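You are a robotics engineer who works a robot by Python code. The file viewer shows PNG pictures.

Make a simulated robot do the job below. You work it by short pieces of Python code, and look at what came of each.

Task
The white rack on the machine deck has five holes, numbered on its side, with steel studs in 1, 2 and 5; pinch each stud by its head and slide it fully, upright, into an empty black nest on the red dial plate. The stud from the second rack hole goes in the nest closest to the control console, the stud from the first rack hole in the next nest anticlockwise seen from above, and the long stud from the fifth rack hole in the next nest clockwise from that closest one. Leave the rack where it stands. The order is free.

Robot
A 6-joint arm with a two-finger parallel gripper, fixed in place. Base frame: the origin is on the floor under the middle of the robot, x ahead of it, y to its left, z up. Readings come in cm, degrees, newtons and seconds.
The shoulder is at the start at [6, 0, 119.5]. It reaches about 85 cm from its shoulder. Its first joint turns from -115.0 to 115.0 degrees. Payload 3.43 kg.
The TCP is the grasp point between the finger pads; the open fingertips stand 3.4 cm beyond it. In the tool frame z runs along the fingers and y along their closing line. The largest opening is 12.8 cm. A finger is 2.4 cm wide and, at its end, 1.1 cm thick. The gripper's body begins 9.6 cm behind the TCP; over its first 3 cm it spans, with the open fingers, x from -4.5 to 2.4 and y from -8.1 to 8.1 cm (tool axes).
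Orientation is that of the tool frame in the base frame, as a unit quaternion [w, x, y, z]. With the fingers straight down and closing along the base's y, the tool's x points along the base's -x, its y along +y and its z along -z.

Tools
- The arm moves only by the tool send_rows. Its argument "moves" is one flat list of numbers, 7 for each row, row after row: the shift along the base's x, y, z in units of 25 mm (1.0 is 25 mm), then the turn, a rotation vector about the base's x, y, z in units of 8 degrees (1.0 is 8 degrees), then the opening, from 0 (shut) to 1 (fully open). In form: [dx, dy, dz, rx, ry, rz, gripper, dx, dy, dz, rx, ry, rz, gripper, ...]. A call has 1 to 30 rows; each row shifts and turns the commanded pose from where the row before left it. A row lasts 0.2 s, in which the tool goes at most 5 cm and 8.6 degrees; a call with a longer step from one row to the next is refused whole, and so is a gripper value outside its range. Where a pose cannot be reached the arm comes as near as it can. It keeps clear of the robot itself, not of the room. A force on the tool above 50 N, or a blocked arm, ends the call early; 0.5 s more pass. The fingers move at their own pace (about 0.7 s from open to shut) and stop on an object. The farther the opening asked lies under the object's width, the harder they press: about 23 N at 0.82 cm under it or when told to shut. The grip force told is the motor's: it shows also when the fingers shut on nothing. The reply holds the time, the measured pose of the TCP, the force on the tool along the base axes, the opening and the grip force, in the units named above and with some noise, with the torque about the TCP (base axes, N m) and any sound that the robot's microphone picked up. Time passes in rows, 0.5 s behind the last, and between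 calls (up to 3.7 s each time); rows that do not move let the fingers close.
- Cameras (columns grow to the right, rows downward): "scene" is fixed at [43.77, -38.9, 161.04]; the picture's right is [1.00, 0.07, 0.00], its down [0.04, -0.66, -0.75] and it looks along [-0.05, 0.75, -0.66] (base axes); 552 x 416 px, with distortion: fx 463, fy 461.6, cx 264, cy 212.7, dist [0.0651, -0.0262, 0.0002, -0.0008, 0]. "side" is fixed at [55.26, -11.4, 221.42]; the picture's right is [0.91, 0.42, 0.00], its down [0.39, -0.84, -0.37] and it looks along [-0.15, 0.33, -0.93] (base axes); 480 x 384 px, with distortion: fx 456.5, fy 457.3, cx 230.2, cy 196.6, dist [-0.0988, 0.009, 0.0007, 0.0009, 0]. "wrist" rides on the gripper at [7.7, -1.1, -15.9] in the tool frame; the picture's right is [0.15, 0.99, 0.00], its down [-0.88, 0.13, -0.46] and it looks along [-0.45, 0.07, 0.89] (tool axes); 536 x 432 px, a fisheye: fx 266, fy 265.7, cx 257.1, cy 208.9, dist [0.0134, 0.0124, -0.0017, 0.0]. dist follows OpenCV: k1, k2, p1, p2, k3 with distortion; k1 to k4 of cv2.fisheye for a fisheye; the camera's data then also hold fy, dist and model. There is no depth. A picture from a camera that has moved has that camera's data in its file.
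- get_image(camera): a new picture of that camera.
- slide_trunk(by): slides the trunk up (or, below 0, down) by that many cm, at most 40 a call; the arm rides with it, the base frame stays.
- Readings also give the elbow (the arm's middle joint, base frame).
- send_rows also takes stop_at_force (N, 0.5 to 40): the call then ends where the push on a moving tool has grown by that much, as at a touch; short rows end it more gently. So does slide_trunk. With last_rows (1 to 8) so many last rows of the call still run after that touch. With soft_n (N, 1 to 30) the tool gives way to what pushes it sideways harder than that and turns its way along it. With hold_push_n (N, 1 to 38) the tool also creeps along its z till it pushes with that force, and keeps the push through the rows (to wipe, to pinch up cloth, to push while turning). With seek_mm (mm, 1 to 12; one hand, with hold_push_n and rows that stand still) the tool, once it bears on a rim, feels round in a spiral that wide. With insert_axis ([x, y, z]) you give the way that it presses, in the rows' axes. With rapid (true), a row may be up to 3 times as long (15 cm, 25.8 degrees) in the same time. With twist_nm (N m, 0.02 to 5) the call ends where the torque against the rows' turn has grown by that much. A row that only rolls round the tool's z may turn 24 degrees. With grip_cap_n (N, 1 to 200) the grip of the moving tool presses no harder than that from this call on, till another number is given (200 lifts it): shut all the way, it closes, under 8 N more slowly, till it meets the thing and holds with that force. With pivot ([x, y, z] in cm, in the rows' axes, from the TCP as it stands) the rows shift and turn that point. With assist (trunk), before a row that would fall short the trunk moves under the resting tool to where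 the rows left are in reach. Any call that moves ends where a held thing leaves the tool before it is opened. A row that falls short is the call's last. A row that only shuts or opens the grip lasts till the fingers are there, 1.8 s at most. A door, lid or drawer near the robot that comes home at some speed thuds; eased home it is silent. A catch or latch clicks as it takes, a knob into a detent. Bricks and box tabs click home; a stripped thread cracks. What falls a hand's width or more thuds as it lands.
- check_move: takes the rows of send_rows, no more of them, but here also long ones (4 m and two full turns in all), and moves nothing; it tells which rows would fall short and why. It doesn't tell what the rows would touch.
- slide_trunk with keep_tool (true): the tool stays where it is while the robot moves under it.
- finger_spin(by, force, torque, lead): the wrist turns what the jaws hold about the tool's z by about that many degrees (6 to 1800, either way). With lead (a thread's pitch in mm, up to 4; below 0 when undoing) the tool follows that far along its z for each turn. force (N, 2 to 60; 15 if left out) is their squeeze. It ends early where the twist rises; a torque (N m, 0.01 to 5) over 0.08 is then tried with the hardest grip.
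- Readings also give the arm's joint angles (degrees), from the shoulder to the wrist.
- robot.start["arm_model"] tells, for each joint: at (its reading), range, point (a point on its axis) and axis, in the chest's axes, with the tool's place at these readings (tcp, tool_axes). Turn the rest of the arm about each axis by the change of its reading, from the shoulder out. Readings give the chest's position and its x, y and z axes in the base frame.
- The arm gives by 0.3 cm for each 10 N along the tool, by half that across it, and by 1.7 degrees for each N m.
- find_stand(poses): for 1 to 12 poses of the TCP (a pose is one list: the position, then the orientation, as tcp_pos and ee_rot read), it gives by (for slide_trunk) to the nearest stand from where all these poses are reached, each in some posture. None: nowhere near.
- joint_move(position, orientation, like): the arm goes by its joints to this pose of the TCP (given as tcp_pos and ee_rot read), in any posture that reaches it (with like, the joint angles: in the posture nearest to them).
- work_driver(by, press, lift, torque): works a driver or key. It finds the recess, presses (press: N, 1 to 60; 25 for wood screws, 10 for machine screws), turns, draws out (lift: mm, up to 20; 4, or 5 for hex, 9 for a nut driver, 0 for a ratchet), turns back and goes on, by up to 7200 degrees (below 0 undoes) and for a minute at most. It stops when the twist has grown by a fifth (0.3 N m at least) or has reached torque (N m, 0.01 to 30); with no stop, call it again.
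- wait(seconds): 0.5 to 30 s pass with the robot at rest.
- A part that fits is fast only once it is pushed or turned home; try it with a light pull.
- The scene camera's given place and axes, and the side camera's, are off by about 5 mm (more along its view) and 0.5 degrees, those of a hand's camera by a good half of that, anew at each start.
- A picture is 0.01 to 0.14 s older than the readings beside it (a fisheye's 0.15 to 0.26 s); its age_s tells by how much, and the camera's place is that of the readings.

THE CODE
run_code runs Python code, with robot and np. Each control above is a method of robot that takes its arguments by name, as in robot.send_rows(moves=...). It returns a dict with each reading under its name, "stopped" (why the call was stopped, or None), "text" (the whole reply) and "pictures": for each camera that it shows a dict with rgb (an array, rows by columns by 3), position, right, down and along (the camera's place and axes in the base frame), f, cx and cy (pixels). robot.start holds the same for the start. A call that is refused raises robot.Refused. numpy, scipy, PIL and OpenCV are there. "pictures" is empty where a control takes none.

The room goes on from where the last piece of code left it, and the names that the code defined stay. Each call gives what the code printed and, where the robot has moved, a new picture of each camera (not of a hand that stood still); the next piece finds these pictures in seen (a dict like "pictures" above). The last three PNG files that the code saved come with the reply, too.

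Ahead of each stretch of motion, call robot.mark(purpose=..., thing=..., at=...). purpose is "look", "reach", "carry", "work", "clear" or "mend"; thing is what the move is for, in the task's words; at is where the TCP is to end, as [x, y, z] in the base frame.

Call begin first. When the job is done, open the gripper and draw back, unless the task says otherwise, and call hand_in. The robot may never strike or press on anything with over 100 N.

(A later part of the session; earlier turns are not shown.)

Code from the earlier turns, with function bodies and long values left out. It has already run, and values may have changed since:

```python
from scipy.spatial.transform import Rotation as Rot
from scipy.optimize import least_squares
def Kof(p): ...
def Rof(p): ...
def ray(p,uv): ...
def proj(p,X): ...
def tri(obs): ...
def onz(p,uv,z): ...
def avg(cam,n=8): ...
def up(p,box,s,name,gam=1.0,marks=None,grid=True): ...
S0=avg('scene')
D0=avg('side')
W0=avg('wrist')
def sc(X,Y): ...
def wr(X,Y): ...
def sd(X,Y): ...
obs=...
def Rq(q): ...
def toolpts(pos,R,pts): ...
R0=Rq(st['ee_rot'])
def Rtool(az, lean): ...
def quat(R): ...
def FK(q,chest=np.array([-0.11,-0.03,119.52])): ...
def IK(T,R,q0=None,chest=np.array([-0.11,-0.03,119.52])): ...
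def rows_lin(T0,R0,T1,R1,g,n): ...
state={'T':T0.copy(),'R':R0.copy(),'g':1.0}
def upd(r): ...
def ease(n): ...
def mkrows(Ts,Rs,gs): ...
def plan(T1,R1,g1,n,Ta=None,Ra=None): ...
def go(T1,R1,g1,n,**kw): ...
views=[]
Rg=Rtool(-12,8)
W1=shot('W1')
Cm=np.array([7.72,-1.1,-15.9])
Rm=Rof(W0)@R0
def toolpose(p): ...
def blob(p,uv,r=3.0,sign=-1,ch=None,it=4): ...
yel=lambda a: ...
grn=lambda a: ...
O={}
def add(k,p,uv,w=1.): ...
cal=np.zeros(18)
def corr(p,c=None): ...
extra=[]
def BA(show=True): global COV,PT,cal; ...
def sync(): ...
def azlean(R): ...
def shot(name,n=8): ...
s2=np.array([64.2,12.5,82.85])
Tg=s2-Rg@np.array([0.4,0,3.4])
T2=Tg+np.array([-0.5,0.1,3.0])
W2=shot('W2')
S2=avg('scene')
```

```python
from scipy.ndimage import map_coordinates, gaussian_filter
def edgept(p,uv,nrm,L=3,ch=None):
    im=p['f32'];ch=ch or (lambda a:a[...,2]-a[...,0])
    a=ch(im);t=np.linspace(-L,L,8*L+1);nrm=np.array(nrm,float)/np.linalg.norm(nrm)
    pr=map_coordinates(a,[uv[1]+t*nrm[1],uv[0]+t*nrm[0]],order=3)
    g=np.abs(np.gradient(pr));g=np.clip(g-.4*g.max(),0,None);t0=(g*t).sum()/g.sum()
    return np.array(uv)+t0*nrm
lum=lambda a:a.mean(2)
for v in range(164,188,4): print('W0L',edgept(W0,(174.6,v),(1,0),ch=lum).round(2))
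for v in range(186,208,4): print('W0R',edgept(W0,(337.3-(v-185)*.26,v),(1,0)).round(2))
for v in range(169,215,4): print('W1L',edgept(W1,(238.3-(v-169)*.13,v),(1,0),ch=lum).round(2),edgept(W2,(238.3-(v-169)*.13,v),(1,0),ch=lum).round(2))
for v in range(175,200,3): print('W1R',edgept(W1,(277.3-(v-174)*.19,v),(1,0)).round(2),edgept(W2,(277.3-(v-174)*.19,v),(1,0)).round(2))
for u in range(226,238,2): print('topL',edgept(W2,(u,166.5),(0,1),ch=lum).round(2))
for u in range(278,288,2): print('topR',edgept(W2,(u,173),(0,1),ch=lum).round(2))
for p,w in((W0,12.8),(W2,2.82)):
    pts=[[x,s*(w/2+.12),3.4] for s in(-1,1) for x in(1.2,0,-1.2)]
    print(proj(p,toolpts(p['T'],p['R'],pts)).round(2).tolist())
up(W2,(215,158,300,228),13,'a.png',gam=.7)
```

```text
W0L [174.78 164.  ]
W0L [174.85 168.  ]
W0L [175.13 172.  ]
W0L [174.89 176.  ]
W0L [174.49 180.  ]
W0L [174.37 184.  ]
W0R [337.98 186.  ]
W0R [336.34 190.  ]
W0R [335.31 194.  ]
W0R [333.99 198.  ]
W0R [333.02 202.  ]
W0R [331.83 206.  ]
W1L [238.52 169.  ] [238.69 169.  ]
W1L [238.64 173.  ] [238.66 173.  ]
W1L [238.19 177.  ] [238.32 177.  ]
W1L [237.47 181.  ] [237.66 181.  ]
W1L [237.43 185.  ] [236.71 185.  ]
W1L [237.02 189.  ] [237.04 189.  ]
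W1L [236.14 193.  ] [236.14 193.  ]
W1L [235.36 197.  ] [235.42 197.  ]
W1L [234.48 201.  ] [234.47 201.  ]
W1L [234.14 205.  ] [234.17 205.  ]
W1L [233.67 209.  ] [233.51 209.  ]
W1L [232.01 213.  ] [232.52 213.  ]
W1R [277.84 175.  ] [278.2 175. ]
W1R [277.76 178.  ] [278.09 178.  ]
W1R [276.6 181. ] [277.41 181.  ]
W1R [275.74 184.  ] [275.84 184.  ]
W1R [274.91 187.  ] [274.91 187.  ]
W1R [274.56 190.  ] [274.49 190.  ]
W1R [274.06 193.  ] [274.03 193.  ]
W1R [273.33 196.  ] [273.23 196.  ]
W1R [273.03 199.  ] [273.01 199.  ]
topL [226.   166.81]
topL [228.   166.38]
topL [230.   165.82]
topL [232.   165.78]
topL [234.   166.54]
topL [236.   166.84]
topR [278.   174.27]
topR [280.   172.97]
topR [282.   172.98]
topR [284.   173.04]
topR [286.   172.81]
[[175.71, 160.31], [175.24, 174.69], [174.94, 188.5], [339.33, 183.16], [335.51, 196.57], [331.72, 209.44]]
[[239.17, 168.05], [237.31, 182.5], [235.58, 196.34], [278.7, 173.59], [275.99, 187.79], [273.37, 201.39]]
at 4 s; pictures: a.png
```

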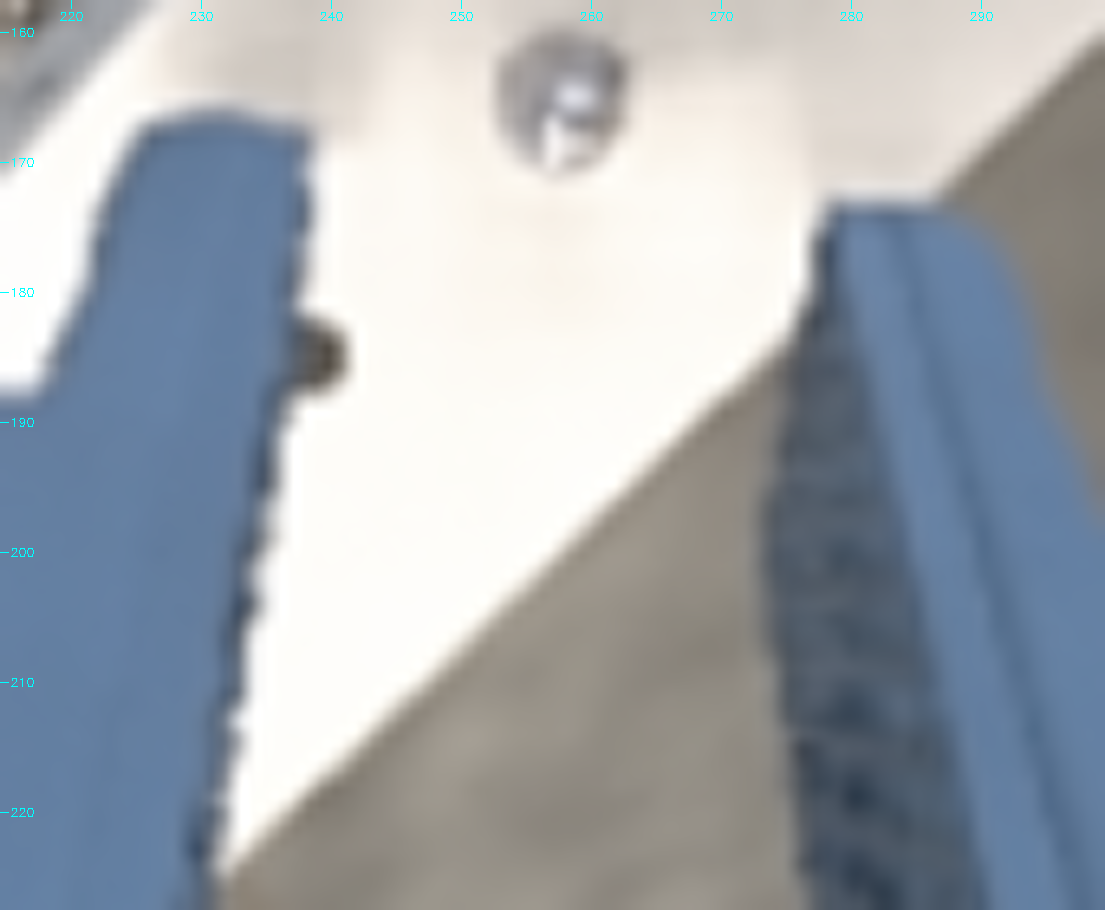

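```python
dv={}
def corr(p,c=None,d=None):
    c=cal if c is None else c
    i={'W':0,'S':6,'D':12}[p['name'][0]]
    e=c[i:i+6]
    R=Rof(p);q=dict(p);pos=np.array(p['position'])+R.T@e[:3]
    R2=Rot.from_rotvec(np.radians(e[3:])).as_matrix()@R
    if i==0:
        d=dv.get(p['name'],np.zeros(6)) if d is None else d
        Q=Rot.from_rotvec(np.radians(d[3:])).as_matrix()
        q['T']=p['T']+d[:3];q['R']=Q@p['R'];pos=q['T']+Q@(pos-p['T']);R2=R2@Q.T
    q['position']=pos;q['right'],q['down'],q['along']=R2;return q
fp=np.array([[0,-6.52,3.4],[0,6.52,3.4],[0,-1.53,3.4],[0,1.53,3.4]])
fobs=proj(W0,toolpts(W0['T'],W0['R'],fp))+np.array([[-.45,-.6],[-.5,-1.],[-.3,-.9],[-.65,-1.]])
def BA(show=True,sp=.1,sr=.2):
    global cal,PT,COV
    V={p['name']:p for p in views+[S0,D0]};ks=[k for k in O if len(O[k])>=2]
    wn=[p['name'] for p in views if any(p['name'] in O[k] for k in ks)];nw=len(wn);o=19+6*nw
    X0=[tri([(corr(V[n]),uv) for n,(uv,w) in O[k].items()])[0] for k in ks]
    sig=np.array([.2,.2,.3,.3,.3,.3]+[.5,.5,.8,.5,.5,.5]*2)
    II={n:[i for i,k in enumerate(ks) if n in O[k]] for n in V}
    def f(x,det=False):
        c=x[:18];D=x[19:o].reshape(-1,6);X=x[o:].reshape(-1,3);res=[c/sig,(D/np.array([sp]*3+[sr]*3)).ravel()];dd={}
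        f2=fp.copy();f2[:,1]+=np.sign(f2[:,1])*x[18]
        res.append(((proj(corr(W0,c,np.zeros(6)),toolpts(W0['T'],W0['R'],f2))-fobs)/np.array([.25,.7])).ravel())
        for n,p in V.items():
            ii=II[n]
            if not ii: continue
            e=proj(corr(p,c,D[wn.index(n)] if n in wn else None),X[ii])-np.array([O[ks[i]][n][0] for i in ii])
            if det:
                for j,i in enumerate(ii): dd.setdefault(ks[i],{})[n]=e[j].round(1).tolist()
            res.append((e*np.array([O[ks[i]][n][1] for i in ii])[:,None]/.2).ravel())
        for ex in extra: res.append(np.ravel(ex(c,dict(zip(ks,X)))))
        return dd if det else np.concatenate(res)
    s=least_squares(f,np.r_[cal,0,np.ravel([dv.get(n,np.zeros(6)) for n in wn]),np.ravel(X0)],loss='soft_l1',f_scale=2,max_nfev=40)
    cal=s.x[:18];PT=dict(zip(ks,s.x[o:].reshape(-1,3)));COV=np.linalg.inv(s.jac.T@s.jac);sdv=np.sqrt(np.diag(COV))
    for n,d in zip(wn,s.x[19:o].reshape(-1,6)): dv[n]=d;print(n,d.round(2))
    print('cal',cal.round(2),'sd',sdv[:6].round(2),'cost',round(s.cost,1),len(s.fun))
    if show:
        dd=f(s.x,True)
        for i,k in enumerate(ks):
            if show is True or k in show: print(k,PT[k].round(2),sdv[o+3*i:o+3+3*i].round(2),dd[k])
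cal=np.zeros(18)
extra=[lambda c,X:np.array([X['h3'][2]-X['h4'][2],X['s1'][2]-X['s5'][2],X['cA'][2]-X['cD'][2],X['cB'][2]-X['cC'][2],X['bolt'][2]-X['bolt2'][2]])/.07]
BA()
q=corr(W2);print('tool',q['T'],azlean(q['R']),'s2 in tool',q['R'].T@(PT['s2']-q['T']))
```

```text
W0 [ 0.02  0.01 -0.03  0.11 -0.08  0.05]
W1 [-0.02  0.03 -0.11  0.03  0.11 -0.07]
W2 [ 0.01 -0.02  0.15 -0.07  0.03  0.01]
cal [ 0.    0.08  0.05 -0.03 -0.08 -0.08 -0.33  0.23 -0.45  0.47  0.31 -0.06
 -0.01  0.06 -1.    0.25  0.22  0.07] sd [0.06 0.07 0.08 0.19 0.17 0.18] cost 16.6 205
h3 [65.95 10.68 82.53] [0.13 0.09 0.21] {'W0': [0.1, 0.0], 'W1': [0.2, -0.1], 'W2': [-0.5, 0.1], 'S0': [-0.0, -0.0], 'D0': [0.0, 0.0]}
h4 [67.96  8.7  82.54] [0.14 0.09 0.21] {'W0': [-0.0, -0.0], 'S0': [0.0, 0.0], 'D0': [0.0, -0.0]}
s1 [61.93 14.67 82.83] [0.12 0.08 0.22] {'W0': [0.0, 0.2], 'W1': [-0.0, -0.0], 'W2': [0.0, 0.0], 'S0': [-0.3, 0.1], 'D0': [0.0, 0.1]}
s2 [63.94 12.68 82.81] [0.13 0.08 0.22] {'W0': [0.1, 0.1], 'W1': [0.1, -0.1], 'W2': [-0.1, 0.1], 'S0': [-0.1, 0.1], 'D0': [0.0, -0.1]}
s5 [69.94  6.71 82.83] [0.16 0.1  0.22] {'W0': [0.0, 0.1], 'S0': [-0.1, 0.0], 'D0': [0.0, 0.0]}
cA [62.39 17.78 82.53] [0.14 0.09 0.26] {'W0': [-0.2, 0.2], 'W1': [0.0, -0.1], 'W2': [-0.0, 0.0], 'S0': [0.0, -0.2], 'D0': [-0.0, 0.2]}
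cB [58.9  14.21 82.52] [0.12 0.09 0.24] {'W0': [-0.2, -0.0], 'W1': [-0.5, -0.1], 'W2': [0.4, -0.1], 'S0': [0.3, -0.4], 'D0': [0.4, -0.1]}
cC [69.49  3.6  82.53] [0.17 0.11 0.23] {'W0': [-0.1, -0.0], 'W1': [0.1, -0.1], 'S0': [0.2, 0.1], 'D0': [-0.1, -0.1]}
cD [73.1   7.12 82.54] [0.19 0.14 0.26] {'W0': [-0.0, -0.4], 'S0': [0.2, -0.1], 'D0': [0.1, -0.0]}
bolt [64.49  7.79 79.62] [0.13 0.09 0.22] {'W0': [-0.1, 0.1], 'W1': [-0.1, -0.2], 'W2': [0.1, 0.1], 'S0': [0.1, -0.1]}
bolt2 [50.21 21.96 79.63] [0.1  0.1  0.22] {'W0': [-0.5, -0.7], 'W1': [0.1, 0.1], 'W2': [-0.0, -0.0], 'S0': [0.2, -0.1]}
foot [69.17 43.48 80.53] [0.18 0.17 0.26] {'W0': [0.0, 0.0], 'W1': [-0.0, 0.0], 'W2': [0.0, -0.1], 'S0': [0.0, -0.0], 'D0': [0.0, 0.0]}
yel [47.78  3.09 76.97] [0.11 0.11 0.23] {'W0': [0.1, 0.1], 'W1': [-0.0, -0.0], 'S0': [-0.0, 0.0], 'D0': [-0.1, 0.0]}
grn [39.17 11.61 77.03] [0.11 0.11 0.25] {'W0': [0.0, 0.1], 'S0': [-0.0, 0.0], 'D0': [-0.1, -0.1]}
scr [ 56.23 -13.36  76.35] [0.15 0.18 0.27] {'W0': [0.0, -0.1], 'W1': [0.0, 0.2], 'W2': [-0.0, -0.1]}
nM [33.88 45.35 96.73] [0.14 0.29 0.36] {'W0': [0.0, -0.0], 'D0': [0.1, 0.1]}
hubA [37.98 58.97 94.62] [0.19 0.44 0.45] {'W0': [-0.1, 0.1], 'D0': [-0.1, -0.1]}
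hubB [45.47 53.85 95.  ] [0.18 0.34 0.35] {'W0': [-0.2, -0.1], 'S0': [0.3, -0.1], 'D0': [-0.2, -0.3]}
hubC [52.84 58.43 94.83] [0.2  0.35 0.34] {'W0': [0.1, 0.1], 'S0': [-0.3, 0.0], 'D0': [0.3, 0.2]}
hubD [49.1  60.92 96.2 ] [0.19 0.31 0.28] {'W0': [0.0, 0.0], 'S0': [0.0, 0.0], 'D0': [-0.0, -0.0]}
hubE [41.65 58.78 97.53] [0.18 0.33 0.31] {'W0': [-0.1, 0.0], 'D0': [-0.1, -0.1]}
scr2 [65.13 -4.08 76.74] [0.27 0.34 0.59] {'W1': [-0.0, -0.2], 'W2': [0.0, 0.1]}
tool [63.62112246 12.71752168 89.25119254] [-12.26   8.09   0.03] s2 in tool [0.591992   0.03081407 6.42047708]
at 4 s; pictures: none, as the robot has not moved
```

```python
q0=corr(W0);zM=PT['nM'][2]
for nm,uv in dict(a=(446.0,122.9),b=(454.6,137.5),mid=(451,131),edgeL=(441.3,133),edgeLlow=(437.8,133),pin=(457,132.5),scr1=(442.2,118.2),scr2=(445.9,143.9),scr3=(434.7,128),flL=(430.5,131)).items():
    print(nm,(onz(q0,uv,zM)-PT['nM']).round(2))
up(S0,(232,162,266,190),28,'a.png',gam=.45,marks=proj(corr(S0),[PT['nM']]))
up(S0,(325,168,359,196),28,'b.png',gam=.45)
up(S2,(255,85,410,165),8,'c.png',gam=.5)
```

```text
a [-1.27 -0.91  0.  ]
b [0.49 1.83 0.  ]
mid [-0.32  0.62  0.  ]
edgeL [ 0.53 -1.28  0.  ]
edgeLlow [ 0.72 -1.99  0.  ]
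pin [-0.44  2.02  0.  ]
scr1 [-1.77 -1.95  0.  ]
scr2 [1.98 0.37 0.  ]
scr3 [ 0.13 -2.89  0.  ]
flL [ 0.8  -3.54  0.  ]
at 4 s; pictures: a.png, b.png, c.png
```

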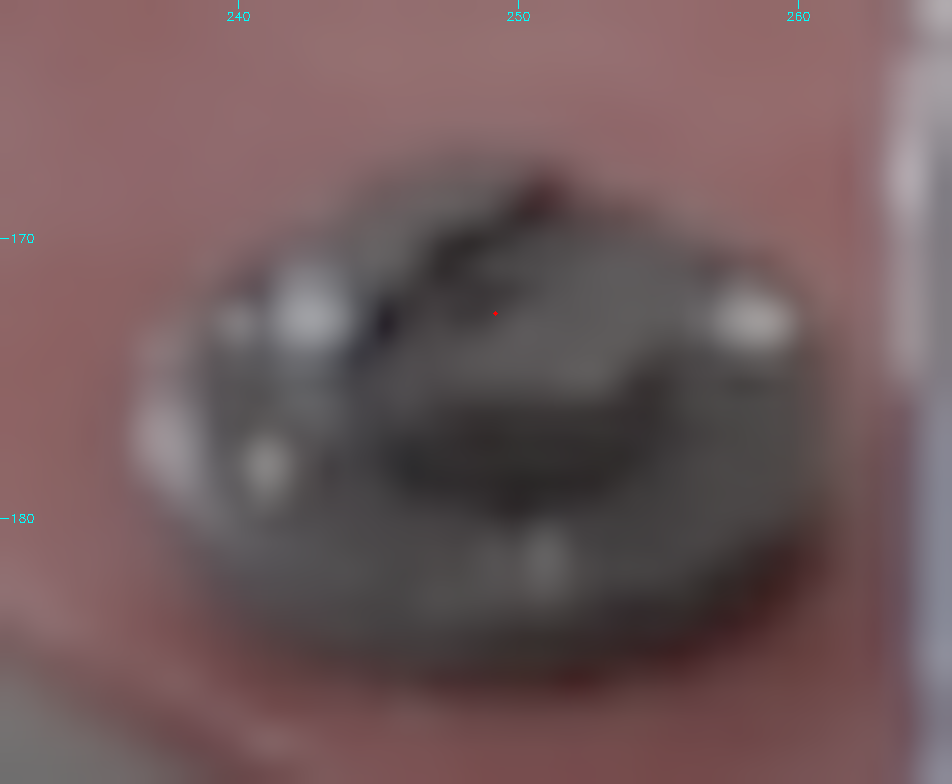

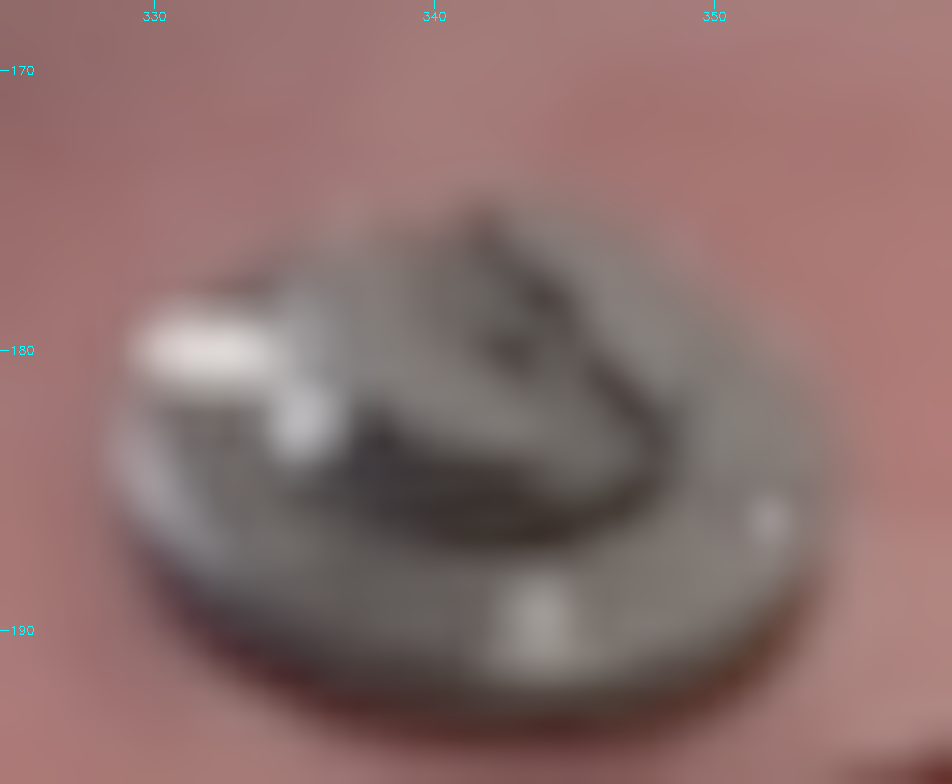

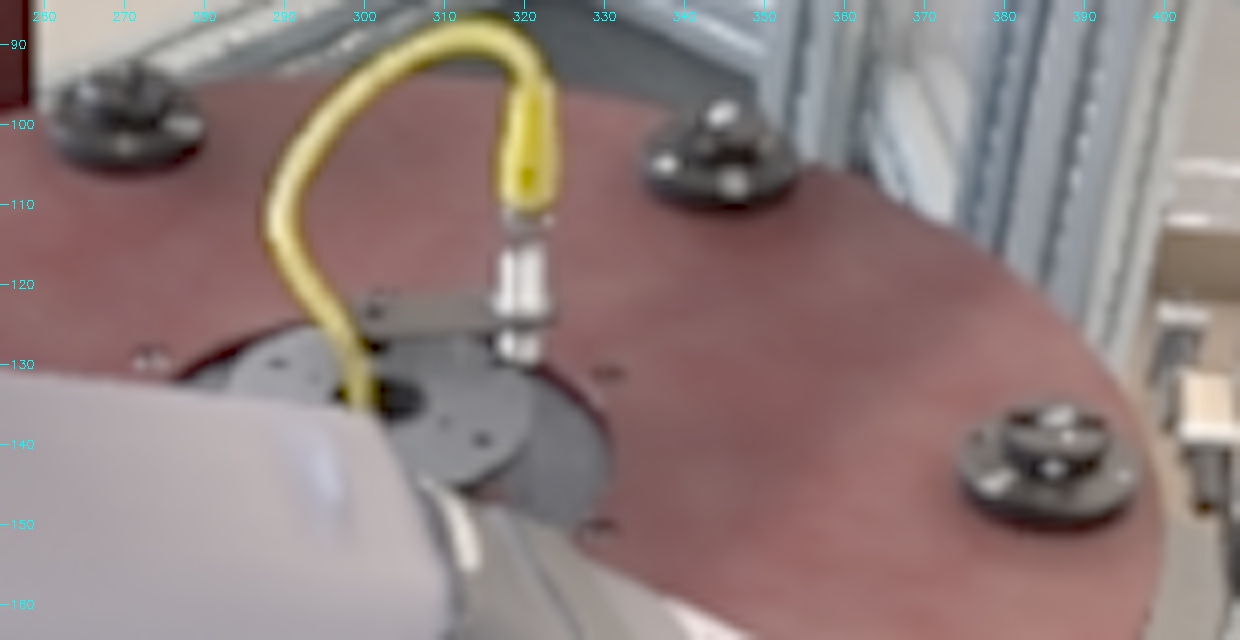

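```python
def step(d,g,n,Rt=None,**kw):
    # shift the commanded pose by d (cm), optional turn to Rt
    return go(state['T']+np.array(d),state['R'] if Rt is None else Rt,g,n,**kw)
def graspT(head,R,ztop,xs,clear):
    low=(R@np.array([1.15,0,3.4]))[2]
    Tz=ztop+clear-low
    zt=(head[2]-Tz-R[2,0]*xs)/R[2,2]
    return head-R@np.array([xs,0,zt])
q=corr(W2)
Tg=graspT(PT['s2'],q['R'],PT['h3'][2],0.7,0.05);print(Tg,Tg-q['T'])
robot.mark(purpose='reach',thing='stud in the second rack hole',at=[float(v) for v in Tg])
step(Tg-q['T']+[0,0,.45],.16,5)
W3=shot('W3')
up(W3,(215,120,315,215),10,'a.png',marks=proj(corr(W3),[PT[k] for k in('s1','s2','h3','cA','cB','bolt')]))
```

```text
[64.1712757  12.63106958 86.10819931] [ 0.55015324 -0.0864521  -3.14299322]
{'stopped': None, 'clock': 5.8, 'tcp_pos': [64.26, 12.68, 86.46], 'ee_rot': [0.07, 0.106, 0.992, -0.008], 'contact_force': [-0.6, -0.6, -0.7], 'ft_torque': [-0.01, 0.01, -0.02], 'width': 2.05, 'grip_force': 0.1, 'joint angles': [-13.8, 72.3, 0.0, 51.5, -4.8, 49.1, 29.0], 'chest position': [-0.11, -0.03, 119.52]}
W3 T [64.28 12.65 86.63] az,lean,roll [-12.33   8.12  -0.08]
at 6 s; pictures: scene, wrist, side, a.png
```

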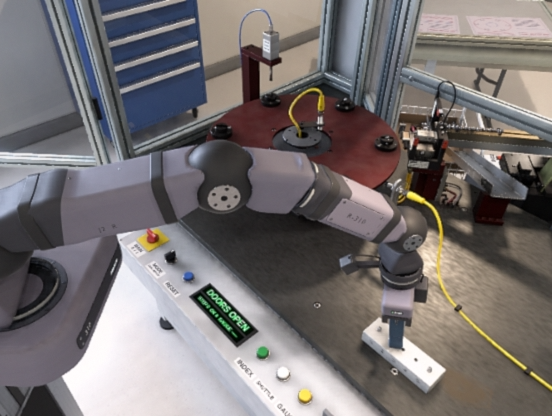

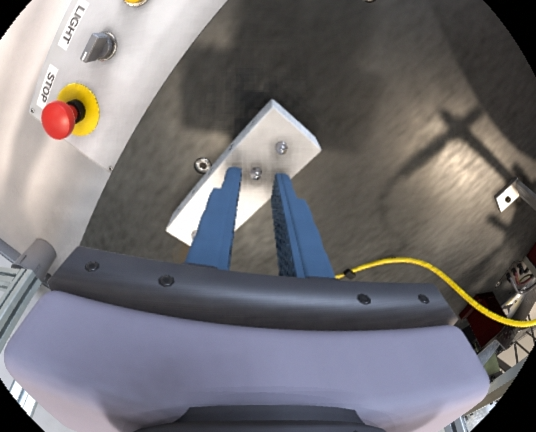

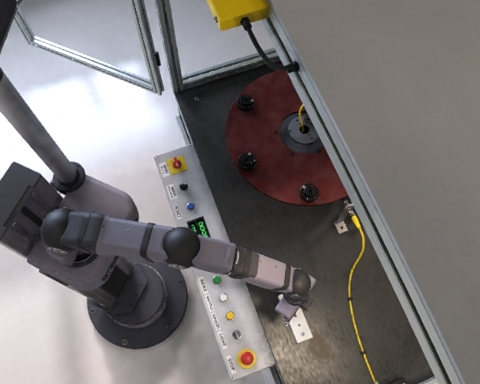

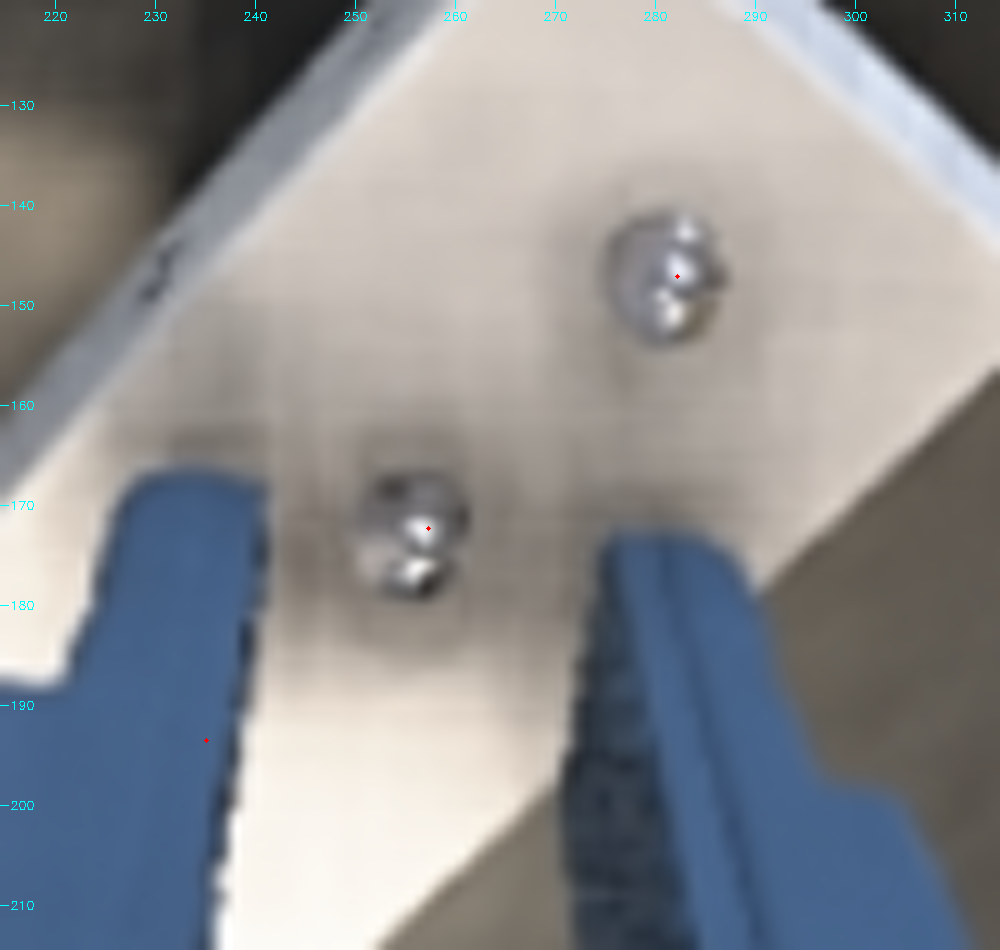

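```python
p=robot.get_image(camera='wrist')['pictures']['wrist'];print(p['age_s'],p['position'],W3['position'])
up(p,(215,120,315,215),8,'a.png')
upd(robot.wait(seconds=0.5))
W4=shot('W4');print(W4['age_s'])
up(W4,(215,120,315,215),10,'b.png',marks=proj(corr(W4),[PT[k] for k in('s1','s2','h3','cA','cB','bolt')]))
```

```text
0.23 [ 54.39  13.71 101.28] [ 54.39  13.71 101.28]
{'stopped': None, 'clock': 6.3, 'tcp_pos': [64.27, 12.69, 86.48], 'ee_rot': [0.07, 0.106, 0.992, -0.008], 'contact_force': [-0.9, -0.1, 0.7], 'ft_torque': [0.02, -0.03, -0.01], 'width': 2.05, 'grip_force': 0.1, 'joint angles': [-13.8, 72.2, 0.0, 51.5, -4.8, 49.1, 29.0], 'chest position': [-0.11, -0.03, 119.52]}
W4 T [64.29 12.65 86.65] az,lean,roll [-12.33   8.15  -0.07]
0.239
at 6 s; pictures: scene, wrist, side, a.png, b.png
```

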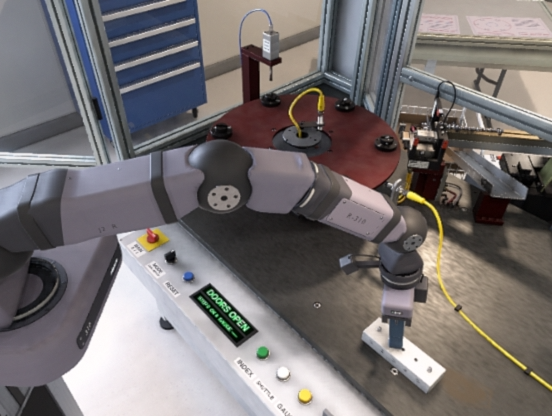

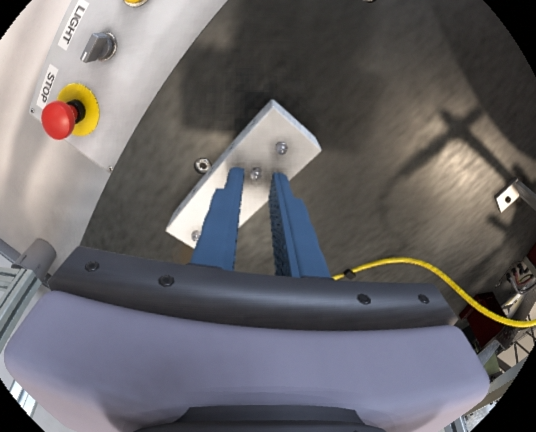

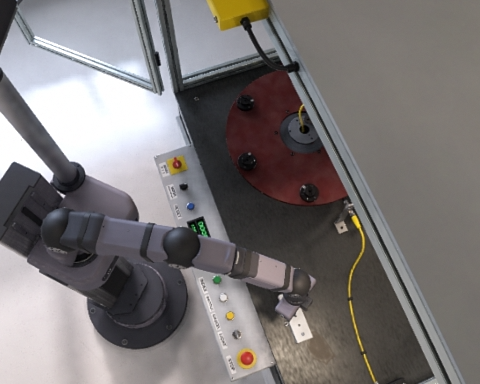

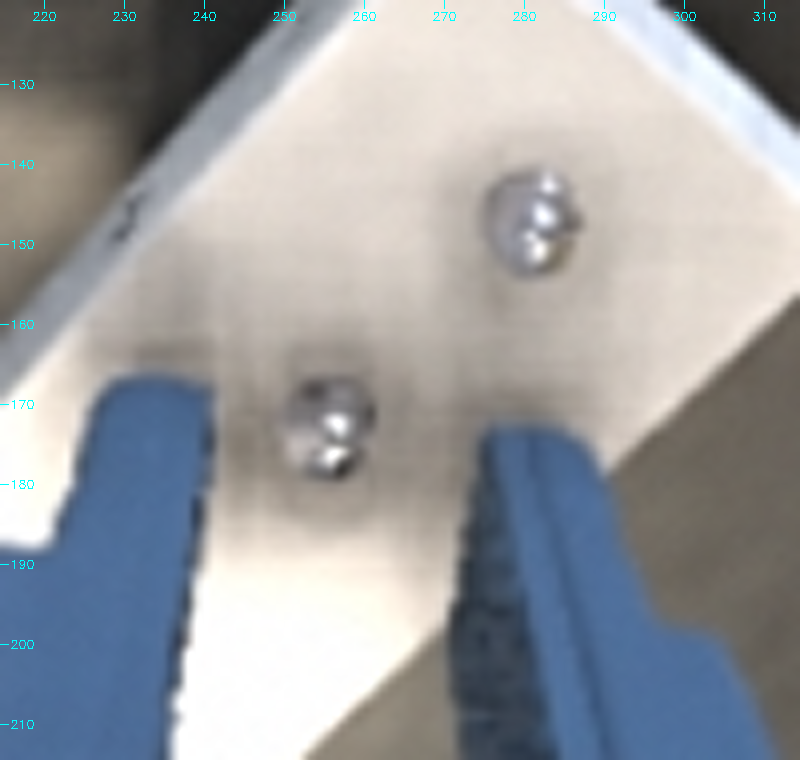

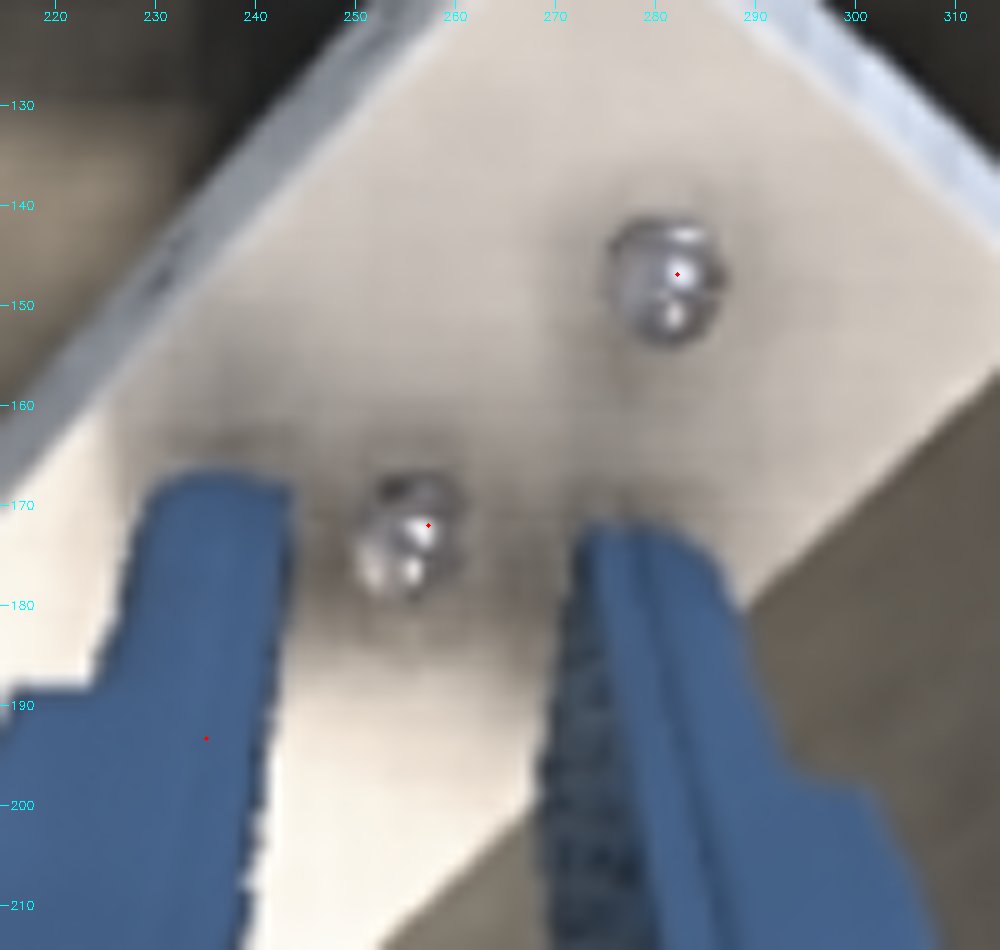

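```python
views.remove(W3) if False else None
views[:]=[p for p in views if p['name']!='W3']
def auto(p,k,r,w=1.,off=(0,0),sign=-1):
    uv=proj(corr(p),PT[k])[0]+np.array(off);b=blob(p,uv,r,sign);add(k,p,b,w);print(k,uv.round(1),b)
add('s1',W4,(281.0,147.7),.8);add('s2',W4,(255.4,173.0),.6)
auto(W4,'bolt',4.3,off=(-1.5,.7));auto(W4,'foot',4,off=(-1,.7));auto(W4,'scr2',2.2,.6,off=(-1.5,.7));auto(W4,'scr',2.5,.6,off=(-1.5,.7))
BA(show=['s1','s2','h3','bolt','foot','scr','scr2','nM'])
q=corr(W4);print('tool',q['T'],azlean(q['R']),'s2 in tool',q['R'].T@(PT['s2']-q['T']))
print(FK(state['r']['joint angles'])[0])
Tg=graspT(PT['s2'],q['R'],PT['h3'][2],0.7,0.05);print(Tg,Tg-q['T'])
```

```text
bolt [203.6 165.5] (202.73, 165.36)
foot [505.6 199. ] (507.51, 199.15)
scr2 [110.9 169. ] (109.95, 169.13)
scr [ 33.2 111. ] (31.54, 110.64)
W0 [ 0.04 -0.   -0.04  0.09 -0.1   0.04]
W1 [-0.04 -0.   -0.02  0.01  0.12 -0.09]
W2 [-0.02 -0.06  0.31 -0.09  0.07 -0.  ]
W4 [ 0.04  0.08 -0.15  0.05 -0.06  0.03]
cal [ 0.02  0.06  0.05  0.01 -0.05 -0.09 -0.35  0.14 -0.21  0.49  0.28 -0.07
  0.    0.06 -0.61  0.27  0.22  0.05] sd [0.06 0.07 0.08 0.18 0.16 0.18] cost 20.4 223
h3 [65.86 10.65 82.78] [0.11 0.07 0.19] {'W0': [0.1, 0.0], 'W1': [0.2, -0.1], 'W2': [-0.5, 0.1], 'S0': [-0.0, -0.0], 'D0': [0.0, 0.0]}
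s1 [61.86 14.63 83.08] [0.1  0.07 0.2 ] {'W0': [0.1, 0.3], 'W1': [0.0, 0.0], 'W2': [0.1, 0.1], 'W4': [-0.1, -0.1], 'S0': [-0.3, 0.1], 'D0': [0.0, 0.1]}
s2 [63.85 12.64 83.06] [0.11 0.07 0.2 ] {'W0': [0.1, 0.1], 'W1': [0.0, -0.1], 'W2': [-0.1, 0.0], 'W4': [0.1, 0.0], 'S0': [-0.1, 0.1], 'D0': [0.0, -0.1]}
bolt [64.4   7.76 79.89] [0.11 0.08 0.19] {'W0': [-0.1, 0.1], 'W1': [-0.1, -0.3], 'W2': [0.0, -0.0], 'W4': [0.1, 0.1], 'S0': [0.1, -0.1]}
foot [69.07 43.29 80.78] [0.16 0.16 0.23] {'W0': [-0.0, 0.0], 'W1': [-0.0, 0.1], 'W2': [0.0, -0.1], 'W4': [-0.0, -0.0], 'S0': [0.0, -0.0], 'D0': [-0.0, 0.0]}
scr [ 56.16 -13.25  76.69] [0.13 0.17 0.24] {'W0': [0.0, -0.1], 'W1': [-0.0, 0.2], 'W2': [-0.1, -0.1], 'W4': [0.1, -0.1]}
nM [33.93 45.21 96.84] [0.13 0.28 0.35] {'W0': [0.0, -0.0], 'D0': [0.1, 0.1]}
scr2 [65.05 -4.07 77.  ] [0.2  0.26 0.42] {'W1': [-0.0, -0.1], 'W2': [0.1, 0.2], 'W4': [-0.1, -0.1]}
tool [64.32732115 12.73226337 86.50189853] [-1.23e+01  8.20e+00 -1.00e-02] s2 in tool [ 0.93060843 -0.19013576  3.34137514]
[64.22809972 12.66195835 86.52418791]
[64.07910651 12.59174053 86.36032838] [-0.24821464 -0.14052284 -0.14157015]
at 6 s; pictures: none, as the robot has not moved
```

```python
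def rowsd(ds,g): return [float(v) for d in ds for v in list(np.array(d)/2.5)+[0,0,0,g]]
ds=[(-.1,-.075,-.02),(-.1,-.075,-.04)]+[(0,0,-.07)]*9
r=upd(robot.send_rows(moves=rowsd(ds,.16),stop_at_force=2.5));print(r['text'])
upd(robot.wait(seconds=.5))
W5=shot('W5');print(FK(state['r']['joint angles'])[0])
up(W5,(215,120,315,215),10,'b.png',marks=proj(corr(W5),[PT[k] for k in('s1','s2','h3','cA','cB','bolt')]))
```

```text
{'stopped': "stopped in row 6: the force on the tool changed by as much as was asked; the commanded pose now lies on the row's line, as far along as the tool got", 'clock': 8.0, 'tcp_pos': [64.09, 12.54, 86.42], 'ee_rot': [0.07, 0.106, 0.992, -0.008], 'contact_force': [0.6, -0.6, 0.0], 'ft_torque': [-0.02, -0.03, -0.03], 'width': 2.05, 'grip_force': 0.0, 'joint angles': [-13.7, 71.9, 0.0, 52.5, -4.8, 48.5, 28.9], 'chest position': [-0.12, -0.03, 119.52]}
clock: 8.0
tcp_pos: [64.09, 12.54, 86.42]
ee_rot: [0.07, 0.106, 0.992, -0.008]
contact_force: [0.6, -0.6, 0.0]
ft_torque: [-0.02, -0.03, -0.03]
width: 2.05
grip_force: 0.0
joint angles: [-13.7, 71.9, 0.0, 52.5, -4.8, 48.5, 28.9]
elbow: [34.44, 6.94, 125.41]
joints allow a turn about the tool's z of: [140.0, -200.0]
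trunk travel left (down, up): [-87.5, 11.5]
chest position: [-0.12, -0.03, 119.52]
chest axes: [[1.0, 0.0, 0.0001], [0.0, 1.0, 0.0], [-0.0001, 0.0, 1.0]]
stopped in row 6: the force on the tool changed by as much as was asked; the commanded pose now lies on the row's line, as far along as the tool got
{'stopped': None, 'clock': 8.5, 'tcp_pos': [64.21, 12.54, 86.25], 'ee_rot': [0.07, 0.106, 0.992, -0.007], 'contact_force': [-0.9, 0.2, 0.7], 'ft_torque': [0.01, -0.01, 0.02], 'width': 2.05, 'grip_force': 0.0, 'joint angles': [-13.6, 71.8, 0.0, 52.6, -4.8, 48.3, 28.8], 'chest position': [-0.11, -0.03, 119.52]}
W5 T [64.15 12.38 86.45] az,lean,roll [-12.21   8.04  -0.02]
[64.10324517 12.43732126 86.40260382]
at 8 s; pictures: scene, wrist, side, b.png
```

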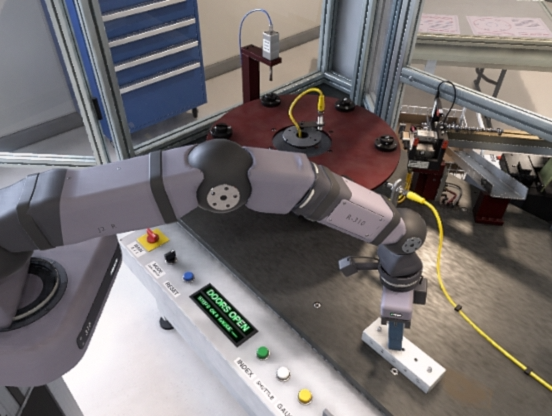

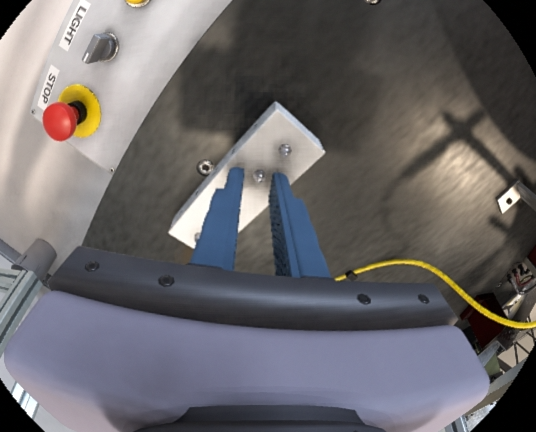

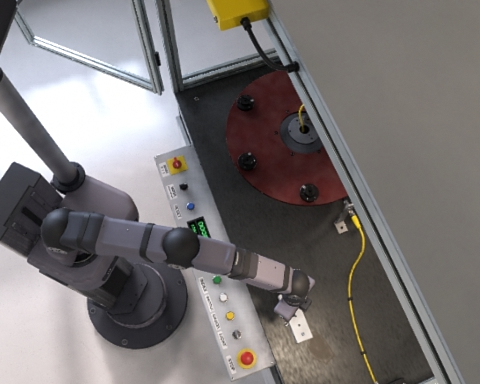

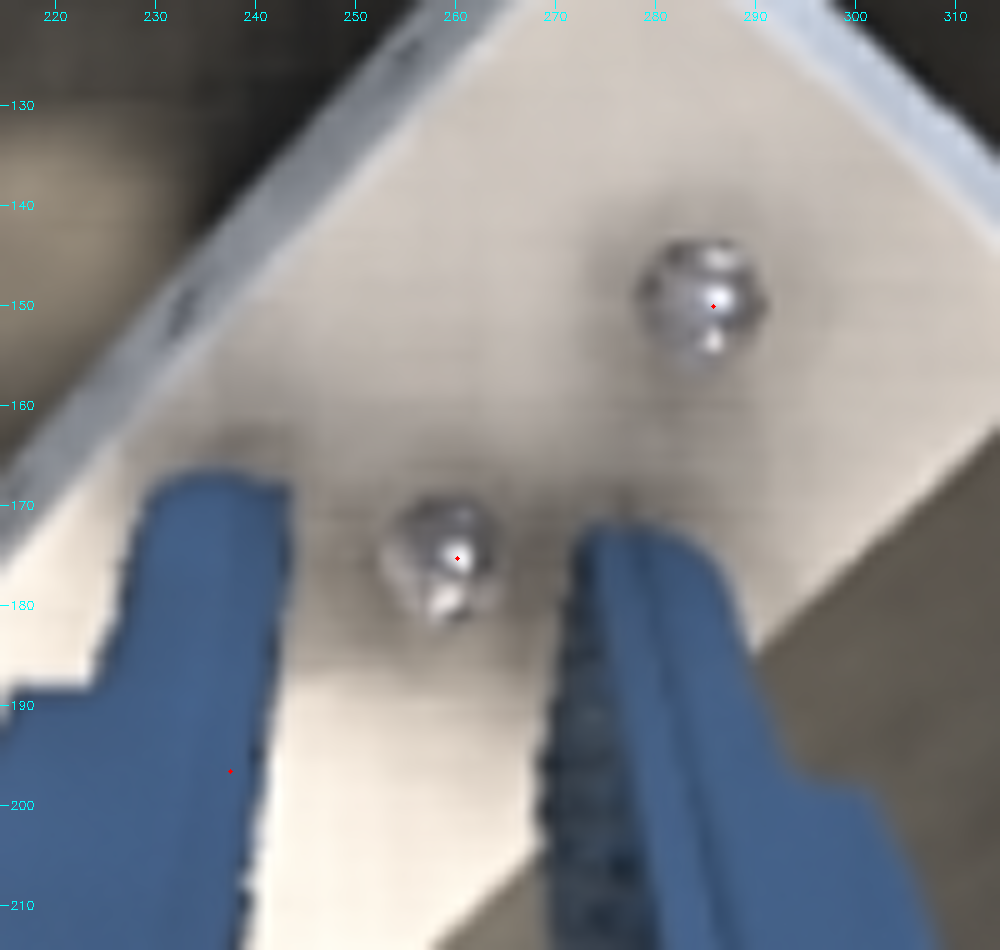

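```python
add('s1',W5,(284.6,149.8),.8);add('s2',W5,(258.7,175.4),.6)
auto(W5,'bolt',4.3,off=(-1.2,0));auto(W5,'foot',4,off=(-1,0));auto(W5,'scr2',2.2,.6,off=(-1.2,0));auto(W5,'scr',2.5,.6,off=(-1.2,0))
BA(show=['s1','s2','h3','bolt','nM'])
q=corr(W5);e=q['R'].T@(PT['s2']-q['T']);print('tool',q['T'],azlean(q['R']),'s2 in tool',e)
d=q['R'][:,1]*e[1]*.8+np.array([0,0,.03]);print(d)
robot.mark(purpose='reach',thing='stud in the second rack hole',at=[float(v) for v in q['T']+d])
r=upd(robot.send_rows(moves=rowsd([d],.16)+rowsd([(0,0,0)]*3,0.)));state['g']=0.
W6=shot('W6');print(FK(state['r']['joint angles'])[0])
up(W6,(215,120,315,215),10,'b.png')
```

```text
bolt [205.5 167.4] (205.36, 167.32)
foot [507.6 200.9] (508.71, 200.71)
scr2 [111.3 170.4] (111.35, 170.07)
scr [ 32.5 111.3] (32.32, 111.43)
W0 [ 0.04 -0.01 -0.04  0.08 -0.1   0.04]
W1 [-0.05 -0.02  0.   -0.    0.14 -0.09]
W2 [-0.04 -0.09  0.34 -0.1   0.09  0.  ]
W4 [ 0.02  0.05 -0.12  0.04 -0.03  0.03]
W5 [ 0.04  0.07 -0.05  0.02 -0.07 -0.02]
cal [ 0.02  0.06  0.05  0.01 -0.03 -0.09 -0.35  0.1  -0.14  0.52  0.28 -0.08
  0.01  0.06 -0.5   0.28  0.23  0.03] sd [0.06 0.07 0.08 0.18 0.15 0.18] cost 21.7 241
h3 [65.83 10.63 82.84] [0.1  0.07 0.16] {'W0': [0.1, 0.0], 'W1': [0.2, -0.1], 'W2': [-0.5, 0.1], 'S0': [-0.0, -0.0], 'D0': [0.0, 0.0]}
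s1 [61.83 14.61 83.14] [0.09 0.06 0.18] {'W0': [0.1, 0.3], 'W1': [0.0, 0.0], 'W2': [0.1, 0.0], 'W4': [-0.1, -0.1], 'W5': [-0.0, 0.0], 'S0': [-0.3, 0.1], 'D0': [0.0, 0.1]}
s2 [63.82 12.61 83.13] [0.1  0.06 0.17] {'W0': [0.1, 0.1], 'W1': [-0.0, -0.0], 'W2': [-0.2, 0.1], 'W4': [0.1, 0.1], 'W5': [0.1, -0.1], 'S0': [-0.1, 0.1], 'D0': [0.0, -0.1]}
bolt [64.36  7.74 79.96] [0.1  0.07 0.17] {'W0': [-0.1, 0.1], 'W1': [-0.1, -0.3], 'W2': [0.0, 0.0], 'W4': [0.1, 0.1], 'W5': [0.0, -0.0], 'S0': [0.1, -0.1]}
nM [33.94 45.16 96.87] [0.13 0.27 0.34] {'W0': [0.0, -0.0], 'D0': [0.1, 0.1]}
tool [64.18243495 12.4532181  86.39889699] [-1.223e+01  8.100e+00  1.000e-02] s2 in tool [0.84450749 0.07743821 3.17874708]
[0.01312377 0.06054453 0.03001244]
{'stopped': None, 'clock': 9.5, 'tcp_pos': [64.27, 12.58, 86.34], 'ee_rot': [0.07, 0.106, 0.992, -0.008], 'contact_force': [0.4, 0.8, -0.1], 'ft_torque': [0.01, 0.01, -0.01], 'width': 0.74, 'grip_force': 22.7, 'joint angles': [-13.7, 71.9, 0.0, 52.5, -4.8, 48.4, 28.9], 'chest position': [-0.11, -0.03, 119.52]}
W6 T [64.13 12.49 86.42] az,lean,roll [-12.23   8.12   0.04]
[64.04986027 12.52871301 86.34600609]
at 10 s; pictures: scene, wrist, side, b.png
```

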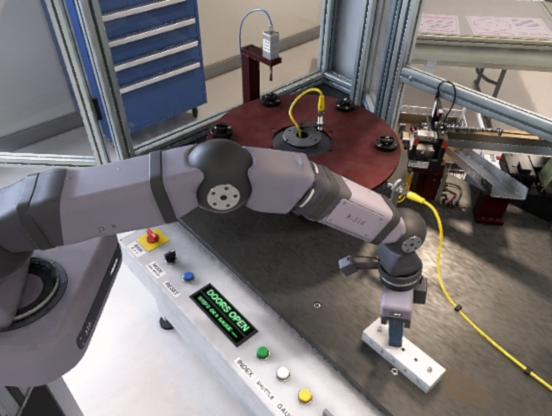

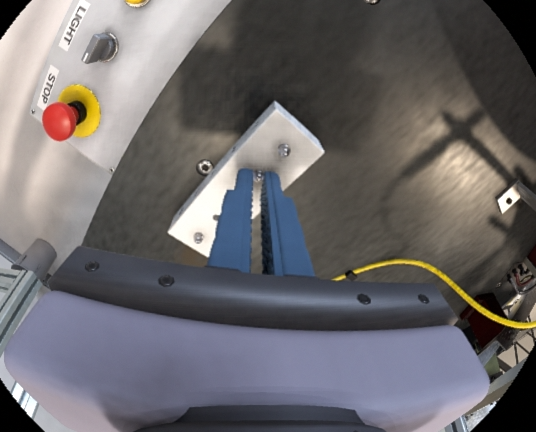

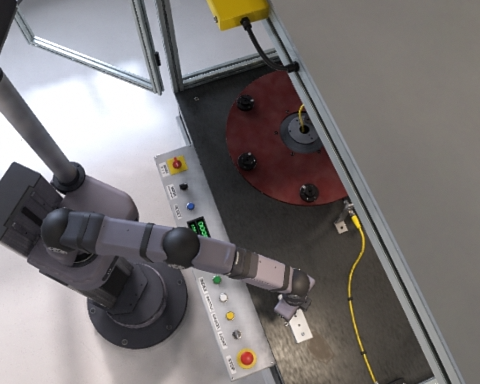

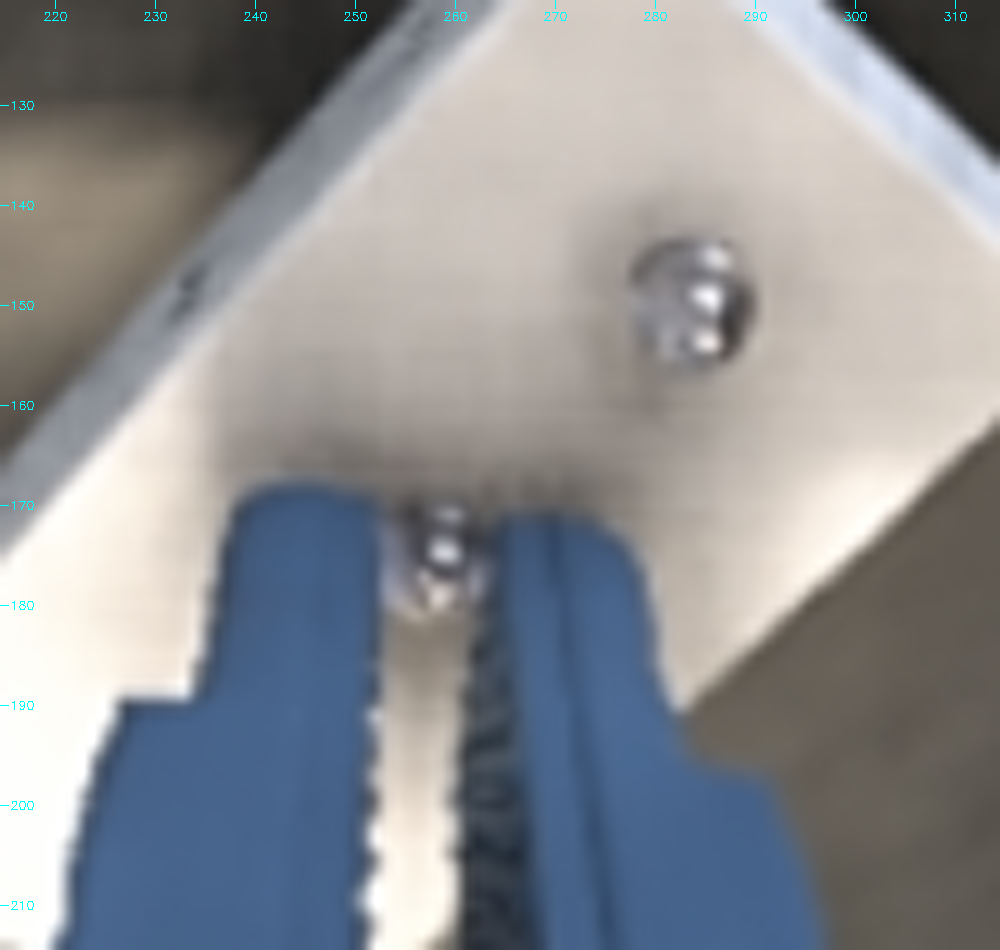

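```python
Rgrip=corr(W5)['R'].copy()
robot.mark(purpose='carry',thing='stud from the second rack hole to the nest closest to the console',at=[34.2,45.0,100.4])
ds=[(0,0,z) for z in(.15,.35,.55,.75,.8,.7,.5,.2)]
r=upd(robot.send_rows(moves=rowsd(ds,0.)+rowsd([(0,0,0)],0.)))
W7=shot('W7');print(FK(state['r']['joint angles'])[0])
up(W7,(230,135,290,195),16,'a.png')
S7=avg('scene');S7['name']='S7'
up(S7,(370,310,420,360),18,'b.png')
```

```text
{'stopped': None, 'clock': 11.4, 'tcp_pos': [64.02, 12.61, 90.64], 'ee_rot': [0.071, 0.106, 0.992, -0.008], 'contact_force': [0.3, 0.2, -0.1], 'ft_torque': [-0.01, 0.01, 0.01], 'width': 0.74, 'grip_force': 22.9, 'joint angles': [-13.8, 66.1, 0.0, 55.7, -4.6, 51.0, 28.7], 'chest position': [-0.12, -0.03, 119.52]}
W7 T [63.99 12.62 90.57] az,lean,roll [-12.4    8.1    0.08]
[63.89727262 12.60453116 90.51587328]
at 11 s; pictures: scene, wrist, side, a.png, b.png
```

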